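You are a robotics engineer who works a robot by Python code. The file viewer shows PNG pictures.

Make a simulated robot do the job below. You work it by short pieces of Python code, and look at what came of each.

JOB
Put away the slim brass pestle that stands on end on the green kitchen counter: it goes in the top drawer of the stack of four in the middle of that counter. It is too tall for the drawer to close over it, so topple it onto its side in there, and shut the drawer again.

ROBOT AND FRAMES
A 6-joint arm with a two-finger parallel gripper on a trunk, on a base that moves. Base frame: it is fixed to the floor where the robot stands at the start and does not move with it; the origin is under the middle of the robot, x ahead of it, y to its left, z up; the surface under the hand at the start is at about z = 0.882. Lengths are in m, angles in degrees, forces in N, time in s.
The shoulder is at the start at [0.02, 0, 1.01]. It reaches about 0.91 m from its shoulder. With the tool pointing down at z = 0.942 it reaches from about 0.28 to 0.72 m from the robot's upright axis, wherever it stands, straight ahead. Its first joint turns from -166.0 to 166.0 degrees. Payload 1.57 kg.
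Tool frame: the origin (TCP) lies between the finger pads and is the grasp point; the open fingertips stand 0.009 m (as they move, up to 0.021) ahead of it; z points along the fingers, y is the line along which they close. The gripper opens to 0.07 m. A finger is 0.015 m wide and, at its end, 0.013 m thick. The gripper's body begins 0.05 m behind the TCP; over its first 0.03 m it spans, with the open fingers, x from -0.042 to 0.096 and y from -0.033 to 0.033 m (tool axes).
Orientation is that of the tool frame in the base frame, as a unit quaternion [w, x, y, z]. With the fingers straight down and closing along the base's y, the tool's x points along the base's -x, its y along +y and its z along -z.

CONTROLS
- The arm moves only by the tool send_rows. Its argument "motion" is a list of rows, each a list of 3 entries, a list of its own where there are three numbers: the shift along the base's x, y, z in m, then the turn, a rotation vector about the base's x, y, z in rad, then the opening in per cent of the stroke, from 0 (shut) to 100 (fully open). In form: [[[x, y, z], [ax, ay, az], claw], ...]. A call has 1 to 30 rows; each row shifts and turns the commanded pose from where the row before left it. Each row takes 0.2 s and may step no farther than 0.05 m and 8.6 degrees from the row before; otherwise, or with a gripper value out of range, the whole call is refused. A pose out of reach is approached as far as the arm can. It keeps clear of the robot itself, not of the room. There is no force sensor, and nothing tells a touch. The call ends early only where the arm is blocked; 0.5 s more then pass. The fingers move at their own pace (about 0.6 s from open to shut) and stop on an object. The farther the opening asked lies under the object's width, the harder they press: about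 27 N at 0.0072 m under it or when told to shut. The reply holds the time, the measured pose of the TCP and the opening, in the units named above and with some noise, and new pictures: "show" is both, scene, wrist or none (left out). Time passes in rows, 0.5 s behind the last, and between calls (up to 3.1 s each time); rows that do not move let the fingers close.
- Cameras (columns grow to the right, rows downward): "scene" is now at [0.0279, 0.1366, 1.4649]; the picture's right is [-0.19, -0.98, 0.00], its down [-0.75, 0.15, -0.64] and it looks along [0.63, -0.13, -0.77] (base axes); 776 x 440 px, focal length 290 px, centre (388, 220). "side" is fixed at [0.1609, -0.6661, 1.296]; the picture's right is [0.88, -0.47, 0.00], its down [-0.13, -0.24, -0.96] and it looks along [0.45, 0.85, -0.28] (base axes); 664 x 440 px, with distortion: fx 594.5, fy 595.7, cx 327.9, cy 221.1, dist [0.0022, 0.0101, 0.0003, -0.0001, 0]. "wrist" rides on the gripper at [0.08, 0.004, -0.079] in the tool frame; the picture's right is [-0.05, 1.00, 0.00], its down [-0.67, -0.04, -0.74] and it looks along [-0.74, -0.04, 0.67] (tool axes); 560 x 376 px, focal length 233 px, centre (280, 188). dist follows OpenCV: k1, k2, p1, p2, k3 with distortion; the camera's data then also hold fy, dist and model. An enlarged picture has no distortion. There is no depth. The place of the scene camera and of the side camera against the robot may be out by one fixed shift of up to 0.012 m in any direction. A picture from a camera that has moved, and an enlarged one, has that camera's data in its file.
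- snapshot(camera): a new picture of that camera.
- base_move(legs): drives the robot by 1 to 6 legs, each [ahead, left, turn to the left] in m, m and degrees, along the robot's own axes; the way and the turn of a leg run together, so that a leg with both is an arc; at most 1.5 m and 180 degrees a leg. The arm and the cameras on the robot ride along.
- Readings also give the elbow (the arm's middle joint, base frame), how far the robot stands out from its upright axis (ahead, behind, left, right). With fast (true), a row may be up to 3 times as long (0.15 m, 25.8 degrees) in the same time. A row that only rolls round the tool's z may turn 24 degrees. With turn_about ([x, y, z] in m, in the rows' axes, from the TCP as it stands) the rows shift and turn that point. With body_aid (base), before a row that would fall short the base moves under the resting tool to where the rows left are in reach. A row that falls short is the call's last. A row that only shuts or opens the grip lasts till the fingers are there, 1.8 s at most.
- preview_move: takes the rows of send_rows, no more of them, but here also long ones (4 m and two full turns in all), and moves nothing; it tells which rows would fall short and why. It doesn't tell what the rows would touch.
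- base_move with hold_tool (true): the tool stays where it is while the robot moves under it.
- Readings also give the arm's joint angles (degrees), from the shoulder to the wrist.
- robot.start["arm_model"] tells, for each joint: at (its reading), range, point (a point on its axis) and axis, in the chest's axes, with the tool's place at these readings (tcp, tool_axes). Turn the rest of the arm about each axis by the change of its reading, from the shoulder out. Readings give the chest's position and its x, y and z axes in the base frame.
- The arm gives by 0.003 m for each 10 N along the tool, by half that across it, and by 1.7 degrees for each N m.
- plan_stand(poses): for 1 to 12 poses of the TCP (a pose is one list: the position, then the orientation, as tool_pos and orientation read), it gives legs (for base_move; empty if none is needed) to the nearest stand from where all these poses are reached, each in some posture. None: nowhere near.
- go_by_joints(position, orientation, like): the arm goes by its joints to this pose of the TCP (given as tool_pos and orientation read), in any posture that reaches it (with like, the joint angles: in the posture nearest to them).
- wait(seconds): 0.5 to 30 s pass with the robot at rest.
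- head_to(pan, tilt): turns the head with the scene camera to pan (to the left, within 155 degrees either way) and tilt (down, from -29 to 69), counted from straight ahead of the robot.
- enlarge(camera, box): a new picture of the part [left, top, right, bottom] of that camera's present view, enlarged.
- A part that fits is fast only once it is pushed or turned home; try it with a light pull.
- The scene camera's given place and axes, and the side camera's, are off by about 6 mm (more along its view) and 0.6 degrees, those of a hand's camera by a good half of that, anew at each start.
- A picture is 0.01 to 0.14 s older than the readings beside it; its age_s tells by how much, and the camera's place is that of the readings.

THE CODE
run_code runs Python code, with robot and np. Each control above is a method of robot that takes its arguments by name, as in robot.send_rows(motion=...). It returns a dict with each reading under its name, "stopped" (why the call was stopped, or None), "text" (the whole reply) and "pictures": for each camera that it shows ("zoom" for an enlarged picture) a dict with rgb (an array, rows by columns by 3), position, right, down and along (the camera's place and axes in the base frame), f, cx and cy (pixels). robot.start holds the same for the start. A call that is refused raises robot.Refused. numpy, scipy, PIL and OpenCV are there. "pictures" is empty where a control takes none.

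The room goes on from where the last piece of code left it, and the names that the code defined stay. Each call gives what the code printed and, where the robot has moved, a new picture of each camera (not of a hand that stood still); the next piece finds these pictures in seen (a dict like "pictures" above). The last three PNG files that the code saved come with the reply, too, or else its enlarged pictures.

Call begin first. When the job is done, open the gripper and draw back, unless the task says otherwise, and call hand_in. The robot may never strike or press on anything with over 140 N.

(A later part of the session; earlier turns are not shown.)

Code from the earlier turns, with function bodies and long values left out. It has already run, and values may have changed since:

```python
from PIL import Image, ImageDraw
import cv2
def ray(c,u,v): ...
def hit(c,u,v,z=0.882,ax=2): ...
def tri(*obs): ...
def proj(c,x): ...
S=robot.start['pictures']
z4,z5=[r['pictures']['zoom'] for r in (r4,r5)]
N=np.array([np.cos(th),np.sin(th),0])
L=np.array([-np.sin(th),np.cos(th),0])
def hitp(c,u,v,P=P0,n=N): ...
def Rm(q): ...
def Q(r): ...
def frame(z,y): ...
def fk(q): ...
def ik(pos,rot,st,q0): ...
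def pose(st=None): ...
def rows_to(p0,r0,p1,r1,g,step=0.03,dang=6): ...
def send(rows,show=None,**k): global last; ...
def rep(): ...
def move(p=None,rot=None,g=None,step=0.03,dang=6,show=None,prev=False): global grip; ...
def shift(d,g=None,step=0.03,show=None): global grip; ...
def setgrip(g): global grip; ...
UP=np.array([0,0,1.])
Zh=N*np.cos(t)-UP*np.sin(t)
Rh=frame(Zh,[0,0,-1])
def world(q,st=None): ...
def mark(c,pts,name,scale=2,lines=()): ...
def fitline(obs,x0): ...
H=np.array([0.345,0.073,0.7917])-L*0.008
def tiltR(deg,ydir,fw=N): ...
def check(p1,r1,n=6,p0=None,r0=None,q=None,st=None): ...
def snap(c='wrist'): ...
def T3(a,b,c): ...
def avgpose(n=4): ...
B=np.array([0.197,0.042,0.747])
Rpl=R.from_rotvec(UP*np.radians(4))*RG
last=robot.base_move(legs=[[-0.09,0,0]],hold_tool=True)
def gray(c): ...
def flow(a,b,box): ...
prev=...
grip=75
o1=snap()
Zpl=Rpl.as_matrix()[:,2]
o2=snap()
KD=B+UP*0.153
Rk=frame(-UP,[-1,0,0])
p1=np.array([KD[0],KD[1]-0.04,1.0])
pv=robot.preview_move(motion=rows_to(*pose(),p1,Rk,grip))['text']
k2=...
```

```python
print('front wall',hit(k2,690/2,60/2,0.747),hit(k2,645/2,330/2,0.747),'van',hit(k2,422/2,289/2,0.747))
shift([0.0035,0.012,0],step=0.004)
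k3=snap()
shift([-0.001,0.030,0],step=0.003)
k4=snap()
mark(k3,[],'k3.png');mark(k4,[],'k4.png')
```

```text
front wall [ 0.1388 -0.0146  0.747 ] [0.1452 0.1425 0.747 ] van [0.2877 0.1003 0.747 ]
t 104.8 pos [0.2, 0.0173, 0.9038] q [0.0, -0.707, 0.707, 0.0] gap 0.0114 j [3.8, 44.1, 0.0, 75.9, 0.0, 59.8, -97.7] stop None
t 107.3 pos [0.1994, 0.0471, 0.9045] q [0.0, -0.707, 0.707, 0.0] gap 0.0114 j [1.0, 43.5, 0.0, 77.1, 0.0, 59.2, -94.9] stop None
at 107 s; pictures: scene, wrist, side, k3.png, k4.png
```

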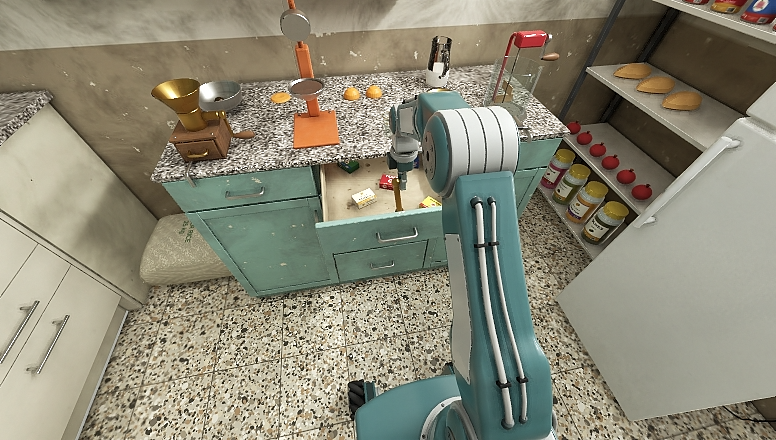

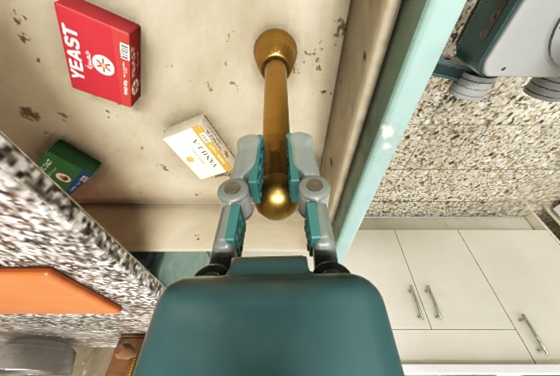

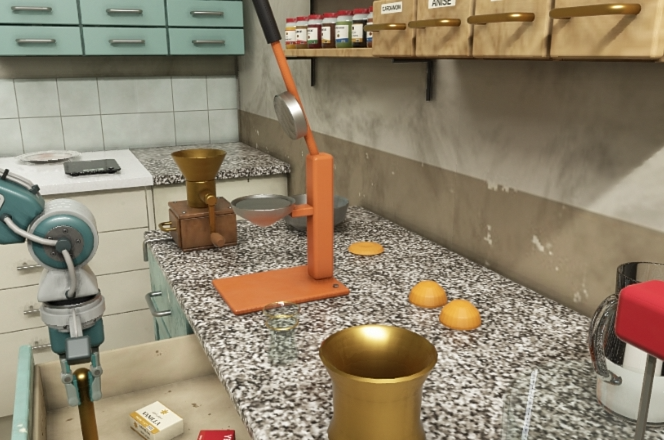

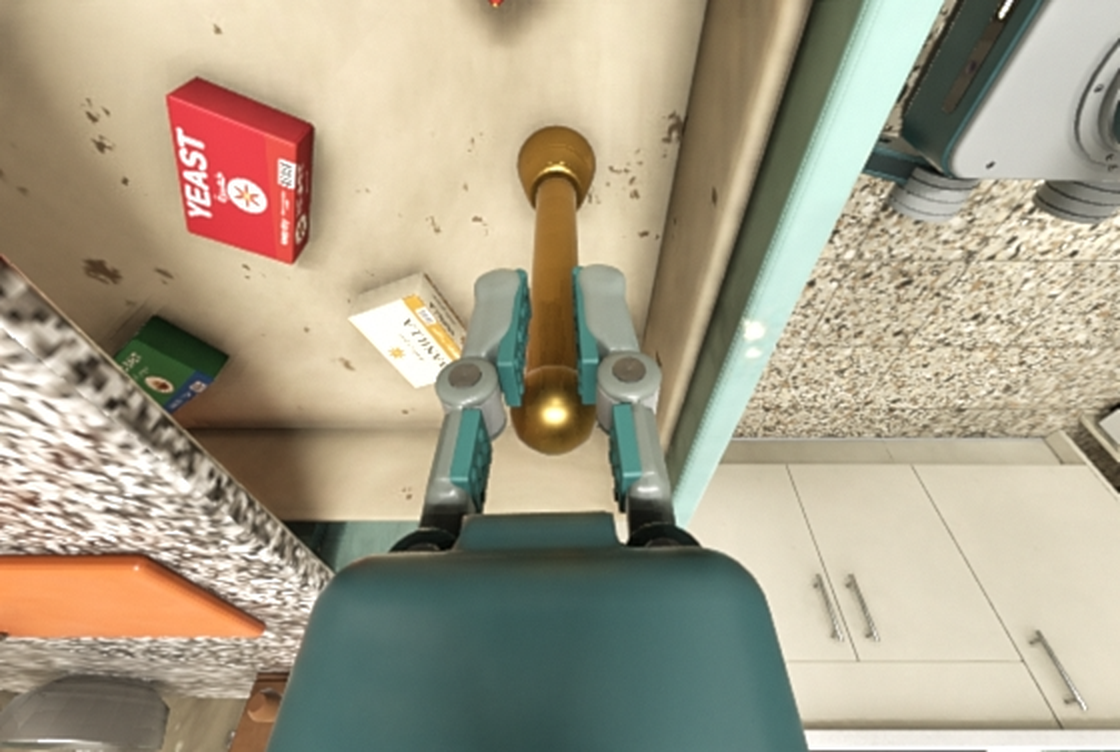

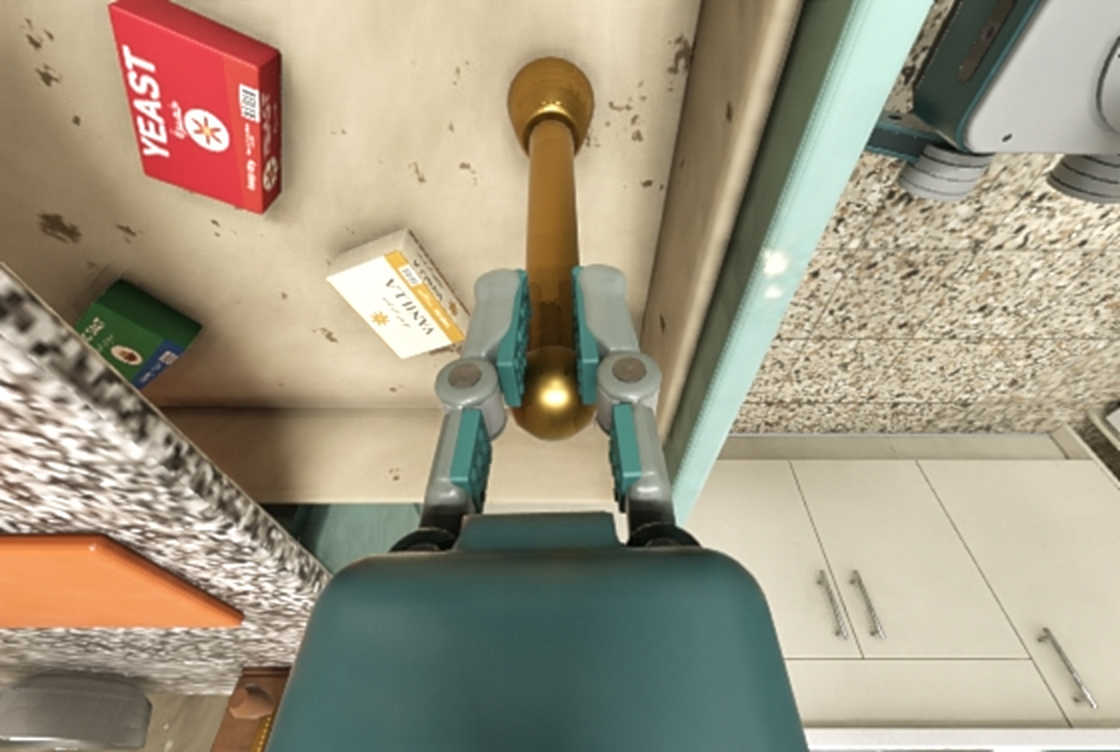

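```python
shift([0,0.035,0],step=0.003)
k5=snap()
last=robot.wait(seconds=2)
shift([0.0,-0.04,0.07],g=100)
```

```text
t 110.0 pos [0.1996, 0.0823, 0.9057] q [0.0, -0.707, 0.707, 0.0] gap 0.0114 j [-2.4, 43.2, 0.0, 77.7, 0.0, 59.0, -91.5] stop None
t 113.7 pos [0.2009, 0.0411, 0.9742] q [-0.001, -0.707, 0.707, 0.0] gap 0.0699 j [1.4, 39.5, 0.0, 72.5, -0.1, 67.9, -95.3] stop None
at 114 s; pictures: scene, wrist, side
```

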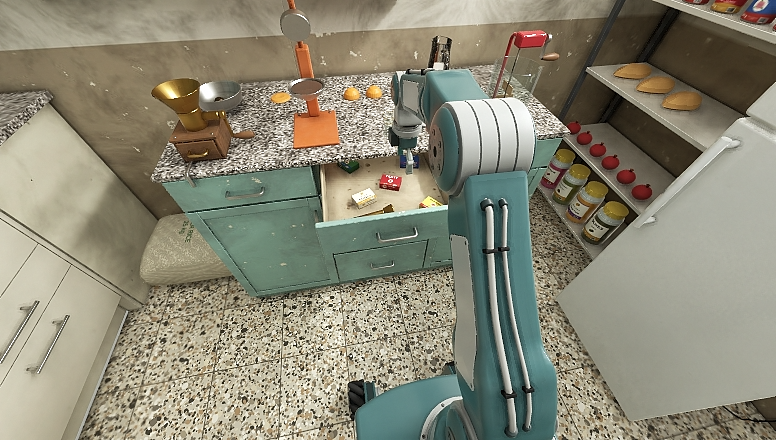

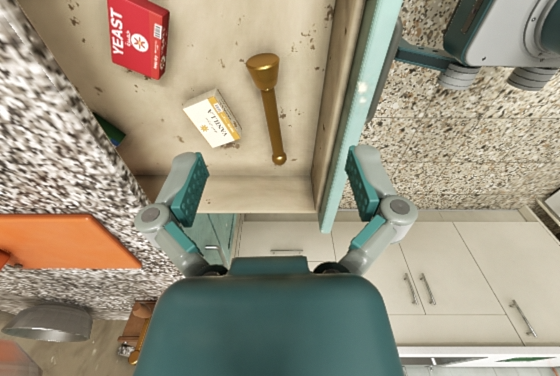

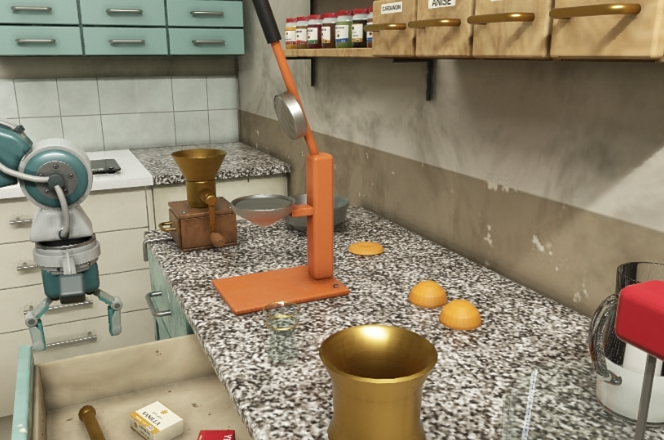

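```python
a=seen['wrist']
print('pestle ends',hit(a,262,62,0.765),hit(a,279,158,0.76),'van corner',hit(a,216,89,0.747))
b=robot.enlarge(camera='wrist',box=[100,0,400,200])['pictures']['zoom'];mark(b,[],'lying.png')
print('motion',flow(a,snap(),(240,45,295,170)))
shift(UP*0.08)
last=robot.base_move(legs=[[-0.05,0,0]]);rep();print(last['robot x, y, heading'])
R1=tiltR(35,[0,0,-1]);p1=np.array([0.06,0.085,1.0])
q1,e=ik(p1,R1,last,[-4,12,0,131,9,-19,-96]);print(q1,e)
q0=np.array(last['joint angles'])
path=np.array([world(q0+(q1-q0)*s)[0] for s in np.linspace(0,1,8)]);print(path)
if e<0.001 and path[:,2].min()>0.93:
    last=robot.go_by_joints(position=list(map(float,p1)),orientation=Q(R1),like=list(map(float,q1)));rep()
    H1=H-N*0.2575
    p2=H1-Zh*0.06
    pv=robot.preview_move(motion=rows_to(*pose(),p2,Rh,grip))['text'];print(pv)
    if 'fall short:' not in pv:
        move(p2,Rh,g=65,step=0.02)
        w=snap();mark(w,[H1+L*s for s in np.linspace(-0.05,0.05,5)],'w.png')
```

```text
pestle ends [0.2214 0.0637 0.765 ] [0.2104 0.2137 0.76  ] van corner [0.288  0.1003 0.747 ]
motion [-0. -0.]
t 114.7 pos [0.1988, 0.0427, 1.0545] q [-0.001, -0.707, 0.707, 0.0] gap 0.0699 j [1.3, 36.5, 0.0, 64.5, -0.1, 78.8, -95.2] stop None
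t 115.8 pos [0.1492, 0.0455, 1.0537] q [-0.001, -0.707, 0.707, 0.0] gap 0.0699 j [1.3, 36.6, 0.0, 64.5, -0.1, 78.8, -95.3] stop None
[-0.4753, 0.0978, -3.9]
[ -2.5   9.7   0.  130.4   5.5 -15.2 -94.2] 0.0
[[0.1492 0.0468 1.0541]
 [0.1528 0.0547 1.0373]
 [0.1513 0.0624 1.0233]
 [0.1445 0.0694 1.0124]
 [0.1321 0.0754 1.0046]
 [0.114  0.0799 1.    ]
 [0.0899 0.083  0.9984]
 [0.0599 0.0846 0.9998]]
t 118.8 pos [0.0602, 0.0854, 1.0008] q [0.317, -0.611, 0.643, -0.335] gap 0.0699 j [-2.5, 9.6, 0.0, 130.3, 5.0, -15.1, -93.9] stop None
every row is in reach
t 121.2 pos [0.029, 0.0822, 0.803] q [0.434, -0.534, 0.565, -0.455] gap 0.0458 j [-2.0, 51.7, 0.0, 136.2, 1.0, -86.0, -89.6] stop None
at 121 s; pictures: scene, wrist, side, lying.png, w.png
```

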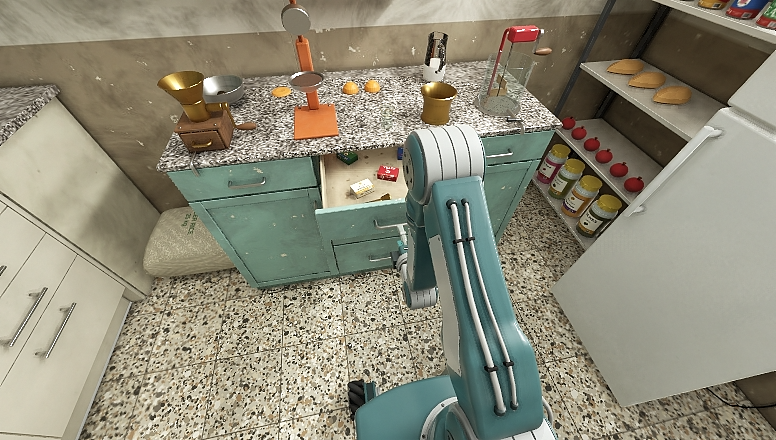

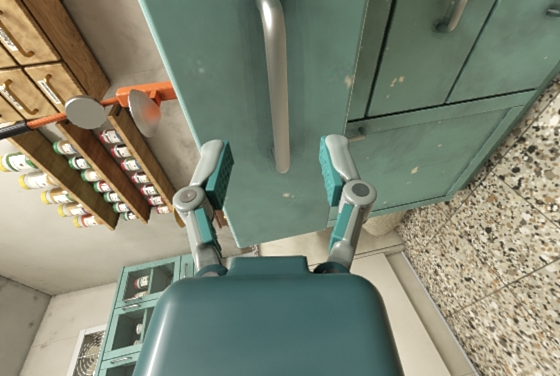

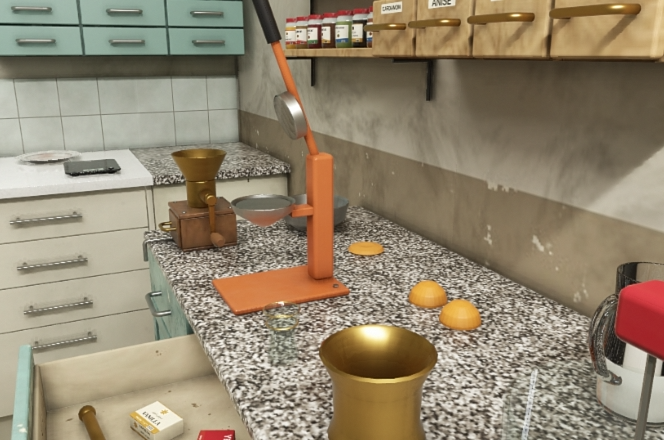

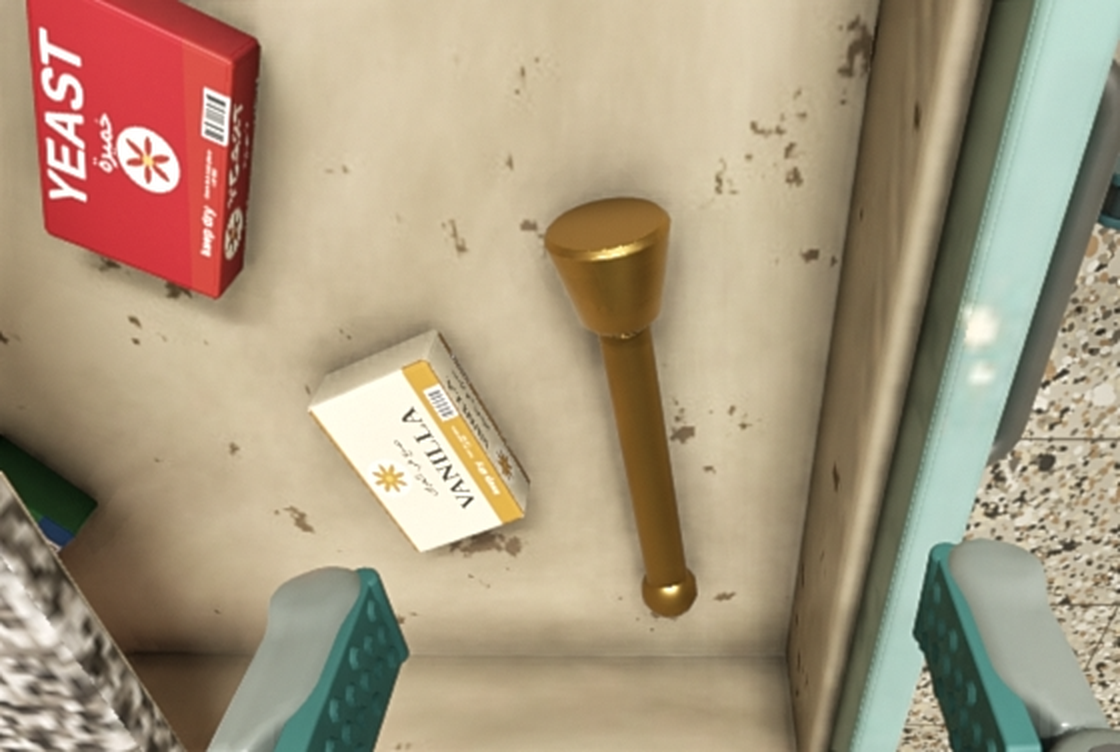

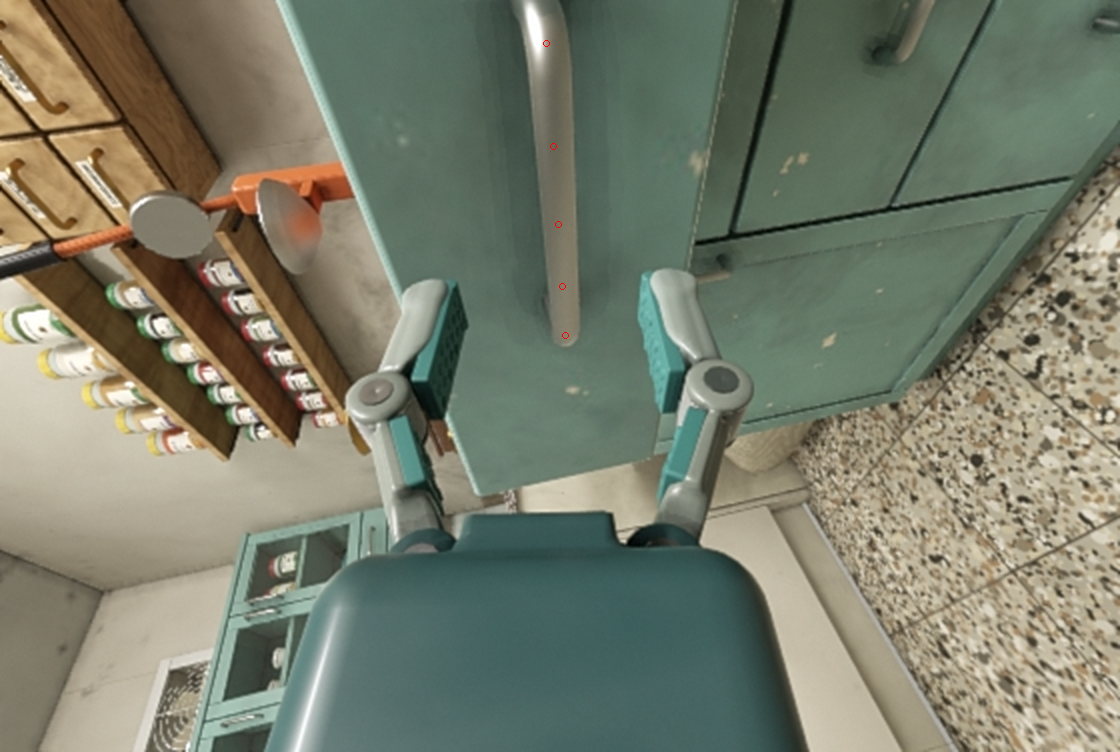

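```python
move(H1-Zh*0.003,Rh,step=0.012)
send([[[0,0,0],[0,0,0],float(g)] for g in (45,25,10,0,0)]);grip=0;rep()
pS=np.array(last['tool_pos'])
def glide(d,n):
    s=(1-np.cos(np.linspace(0,np.pi,n+1)))/2
    send([[list(map(float,np.array(d)*x)),[0,0,0],float(grip)] for x in np.diff(s)]);rep()
glide(N*0.10,20)
zs=robot.enlarge(camera='side',box=[0,270,256,440])
```

```text
t 122.6 pos [0.0852, 0.0802, 0.7915] q [0.431, -0.535, 0.564, -0.458] gap 0.0458 j [-2.1, 54.1, 0.0, 126.1, 1.5, -78.3, -90.1] stop None
t 124.3 pos [0.0854, 0.0792, 0.7916] q [0.431, -0.535, 0.565, -0.458] gap 0.0105 j [-2.1, 54.2, 0.0, 126.2, 1.5, -78.4, -90.0] stop None
t 128.4 pos [0.1839, 0.0743, 0.7903] q [0.432, -0.534, 0.565, -0.457] gap 0.0105 j [-1.7, 57.8, 0.0, 108.3, 1.2, -64.1, -90.3] stop None
at 128 s; pictures: scene, wrist, side, 161_zoom.png
```

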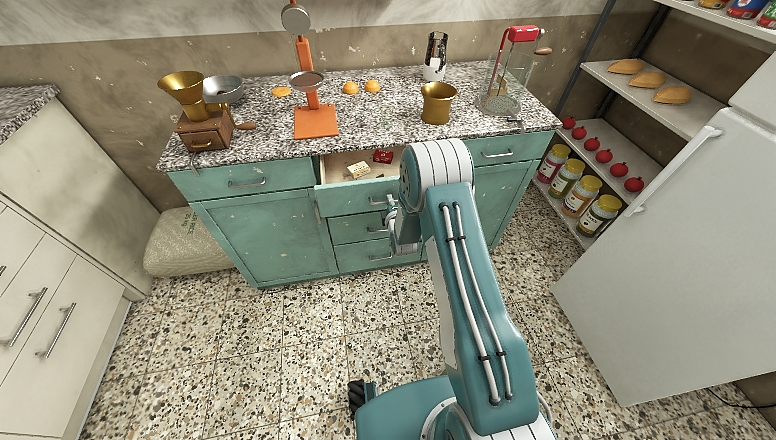

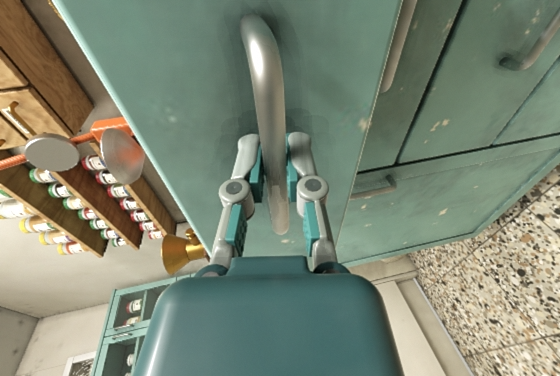

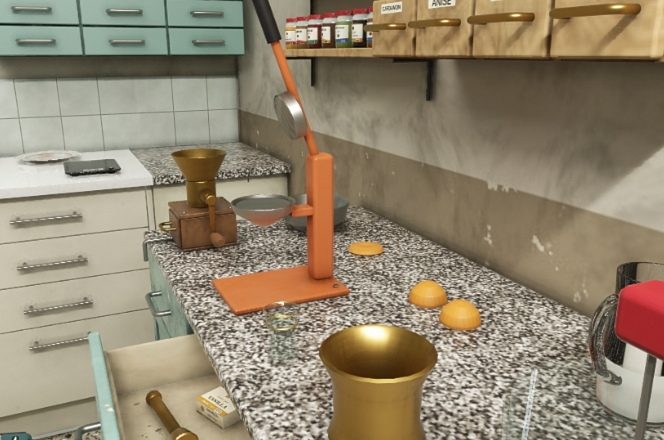

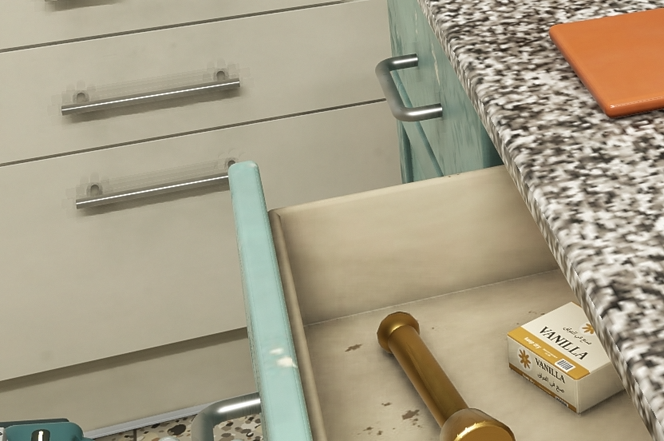

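```python
glide(N*0.150,28)
prev=snap()
for i in range(7):
    send([[list(map(float,N*0.0025)),[0,0,0],0.0],[[0,0,0],[0,0,0],0.0]])
    cur=snap();fv=flow(prev,cur,(440,100,555,200));prev=cur
    print(i,last['tool_pos'],'lower handle flow',fv,last['stopped'])
    if i>=2 and fv is not None and np.hypot(*fv)<0.6: break
```

```text
t 134.2 pos [0.3334, 0.0662, 0.7902] q [0.432, -0.534, 0.565, -0.457] gap 0.0105 j [-1.5, 70.5, 0.0, 72.3, 1.5, -40.8, -91.0] stop None
0 [0.335, 0.0653, 0.7899] lower handle flow [1.12 1.02] None
1 [0.3388, 0.0651, 0.7903] lower handle flow [2.8 2.5] None
2 [0.3417, 0.0653, 0.7913] lower handle flow [2.88 2.52] None
3 [0.3419, 0.0653, 0.7913] lower handle flow [0.94 0.88] None
4 [0.3419, 0.0653, 0.7913] lower handle flow [-0.2  -0.17] None
at 137 s; pictures: scene, wrist, side
```

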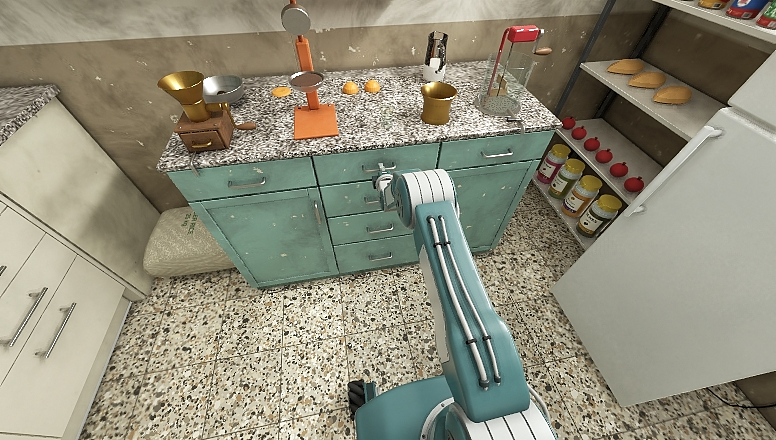

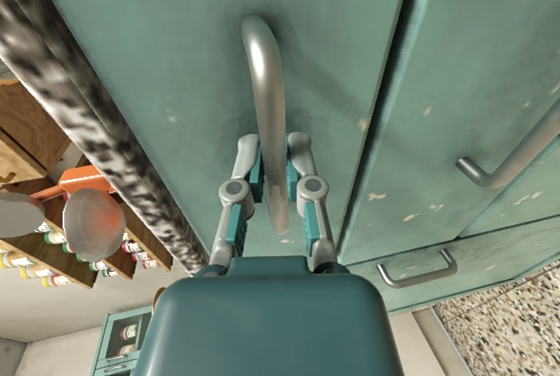

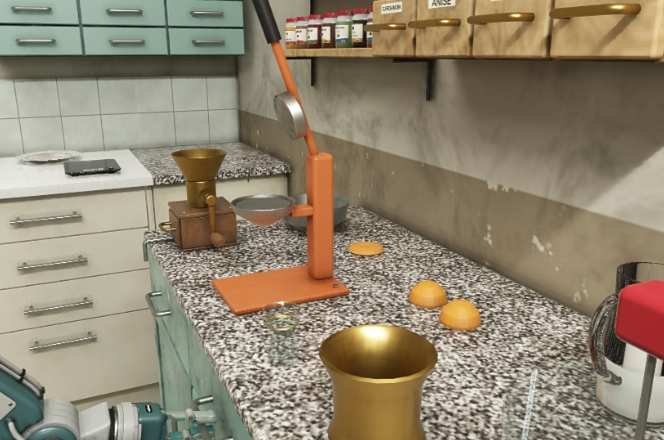

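```python
send([[list(map(float,-N*0.001)),[0,0,0],10.0],[[0,0,0],[0,0,0],25.0],[[0,0,0],[0,0,0],45.0],[[0,0,0],[0,0,0],65.0],[[0,0,0],[0,0,0],65.0]]);grip=65;rep()
shift(-Zh*0.06,step=0.012)
move(np.array([0.12,0.08,0.86]),Rh,g=100)
last=robot.wait(seconds=2)
e1=robot.enlarge(camera='side',box=[100,260,300,440])['pictures']['zoom']
e2=robot.enlarge(camera='scene',box=[270,110,470,240])['pictures']['zoom']
Image.fromarray(np.hstack([z5['rgb'],e1['rgb']])).save('cmp_side.png')
now=snap('side')
d=np.abs(cv2.GaussianBlur(now['rgb'],(5,5),0).astype(int)-cv2.GaussianBlur(S['side']['rgb'],(5,5),0).astype(int)).max(2)
Image.fromarray(np.clip(d*3,0,255).astype(np.uint8)).save('diff.png')
Image.fromarray(e2['rgb']).save('front.png')
print('handle shift px (zoomed)',flow(z5,e1,(300,322,372,368)))
```

```text
t 138.2 pos [0.3456, 0.0652, 0.7921] q [0.43, -0.535, 0.564, -0.459] gap 0.045 j [-1.5, 71.9, 0.0, 68.7, 1.6, -38.8, -91.2] stop None
t 139.8 pos [0.2862, 0.0665, 0.8048] q [0.43, -0.535, 0.564, -0.459] gap 0.045 j [-1.5, 63.6, 0.0, 86.2, 1.3, -47.9, -90.9] stop None
t 141.4 pos [0.1201, 0.083, 0.8597] q [0.433, -0.533, 0.565, -0.457] gap 0.07 j [-2.7, 43.8, 0.0, 124.4, 2.2, -66.3, -90.3] stop None
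handle shift px (zoomed) [-0.09  0.01]
at 143 s; pictures: scene, wrist, side, cmp_side.png, diff.png, front.png
```

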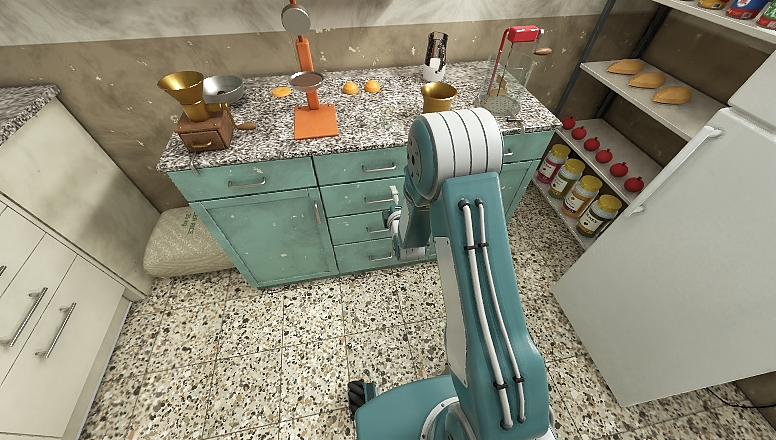

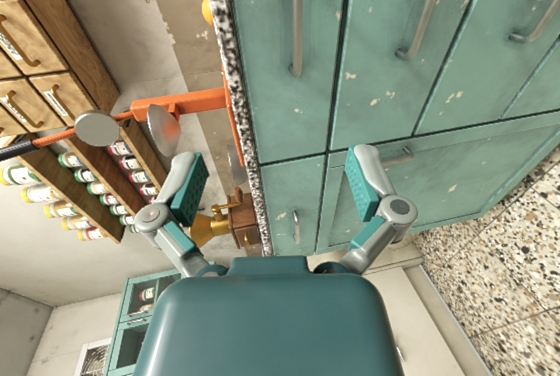

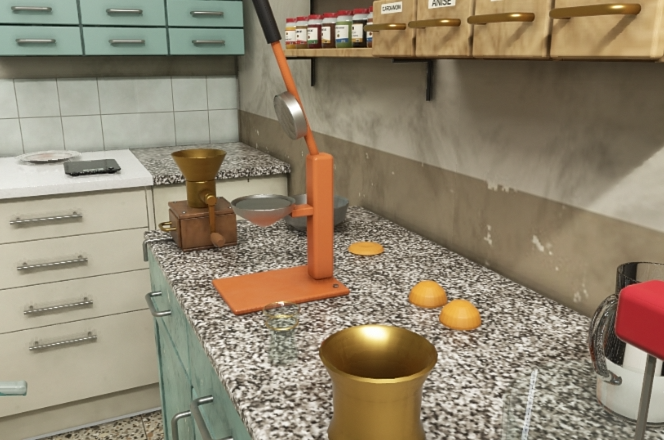

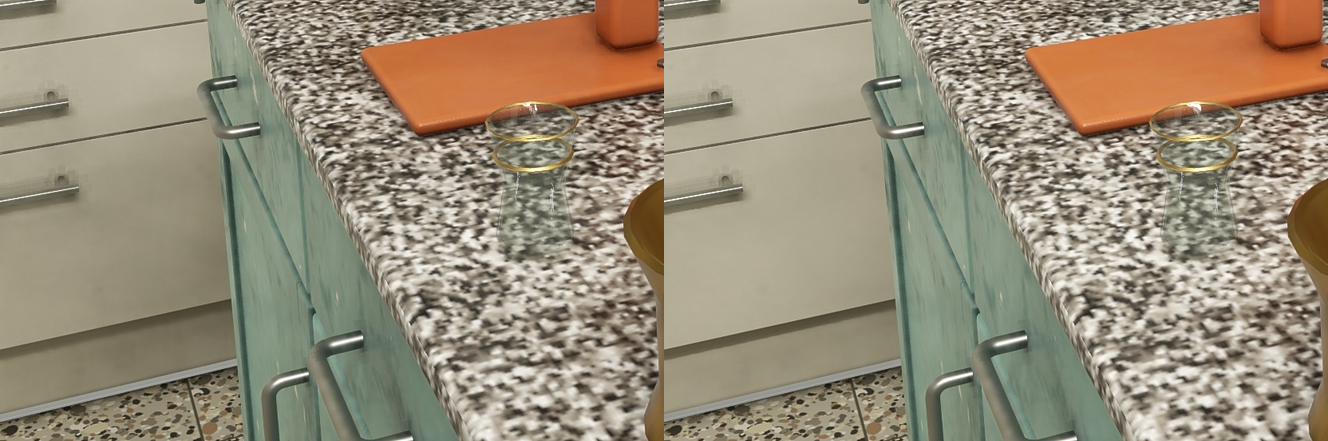

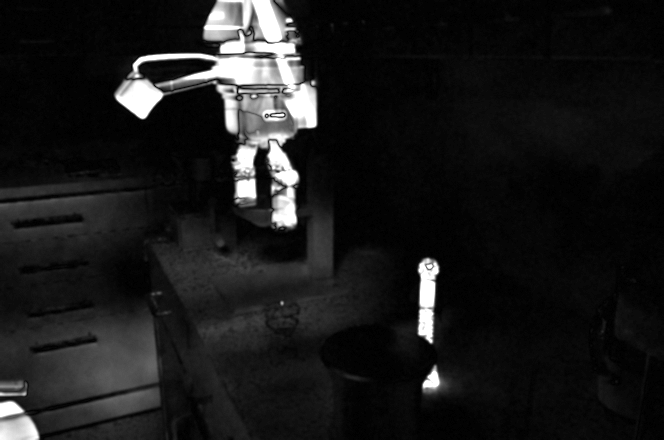

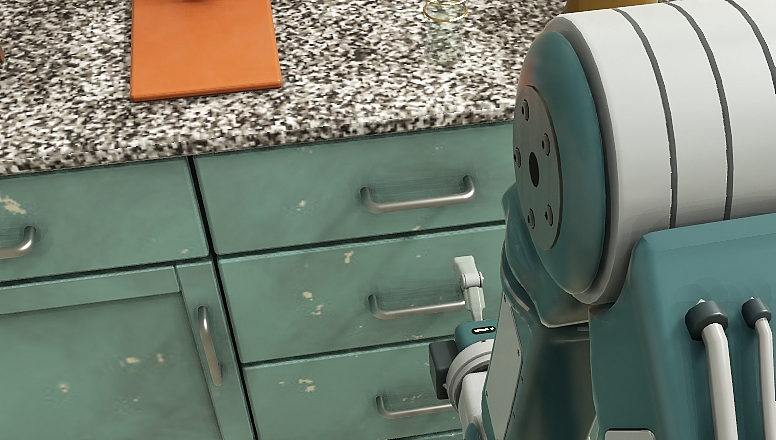

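Request:
hand_in()

```text
Handed in.
```

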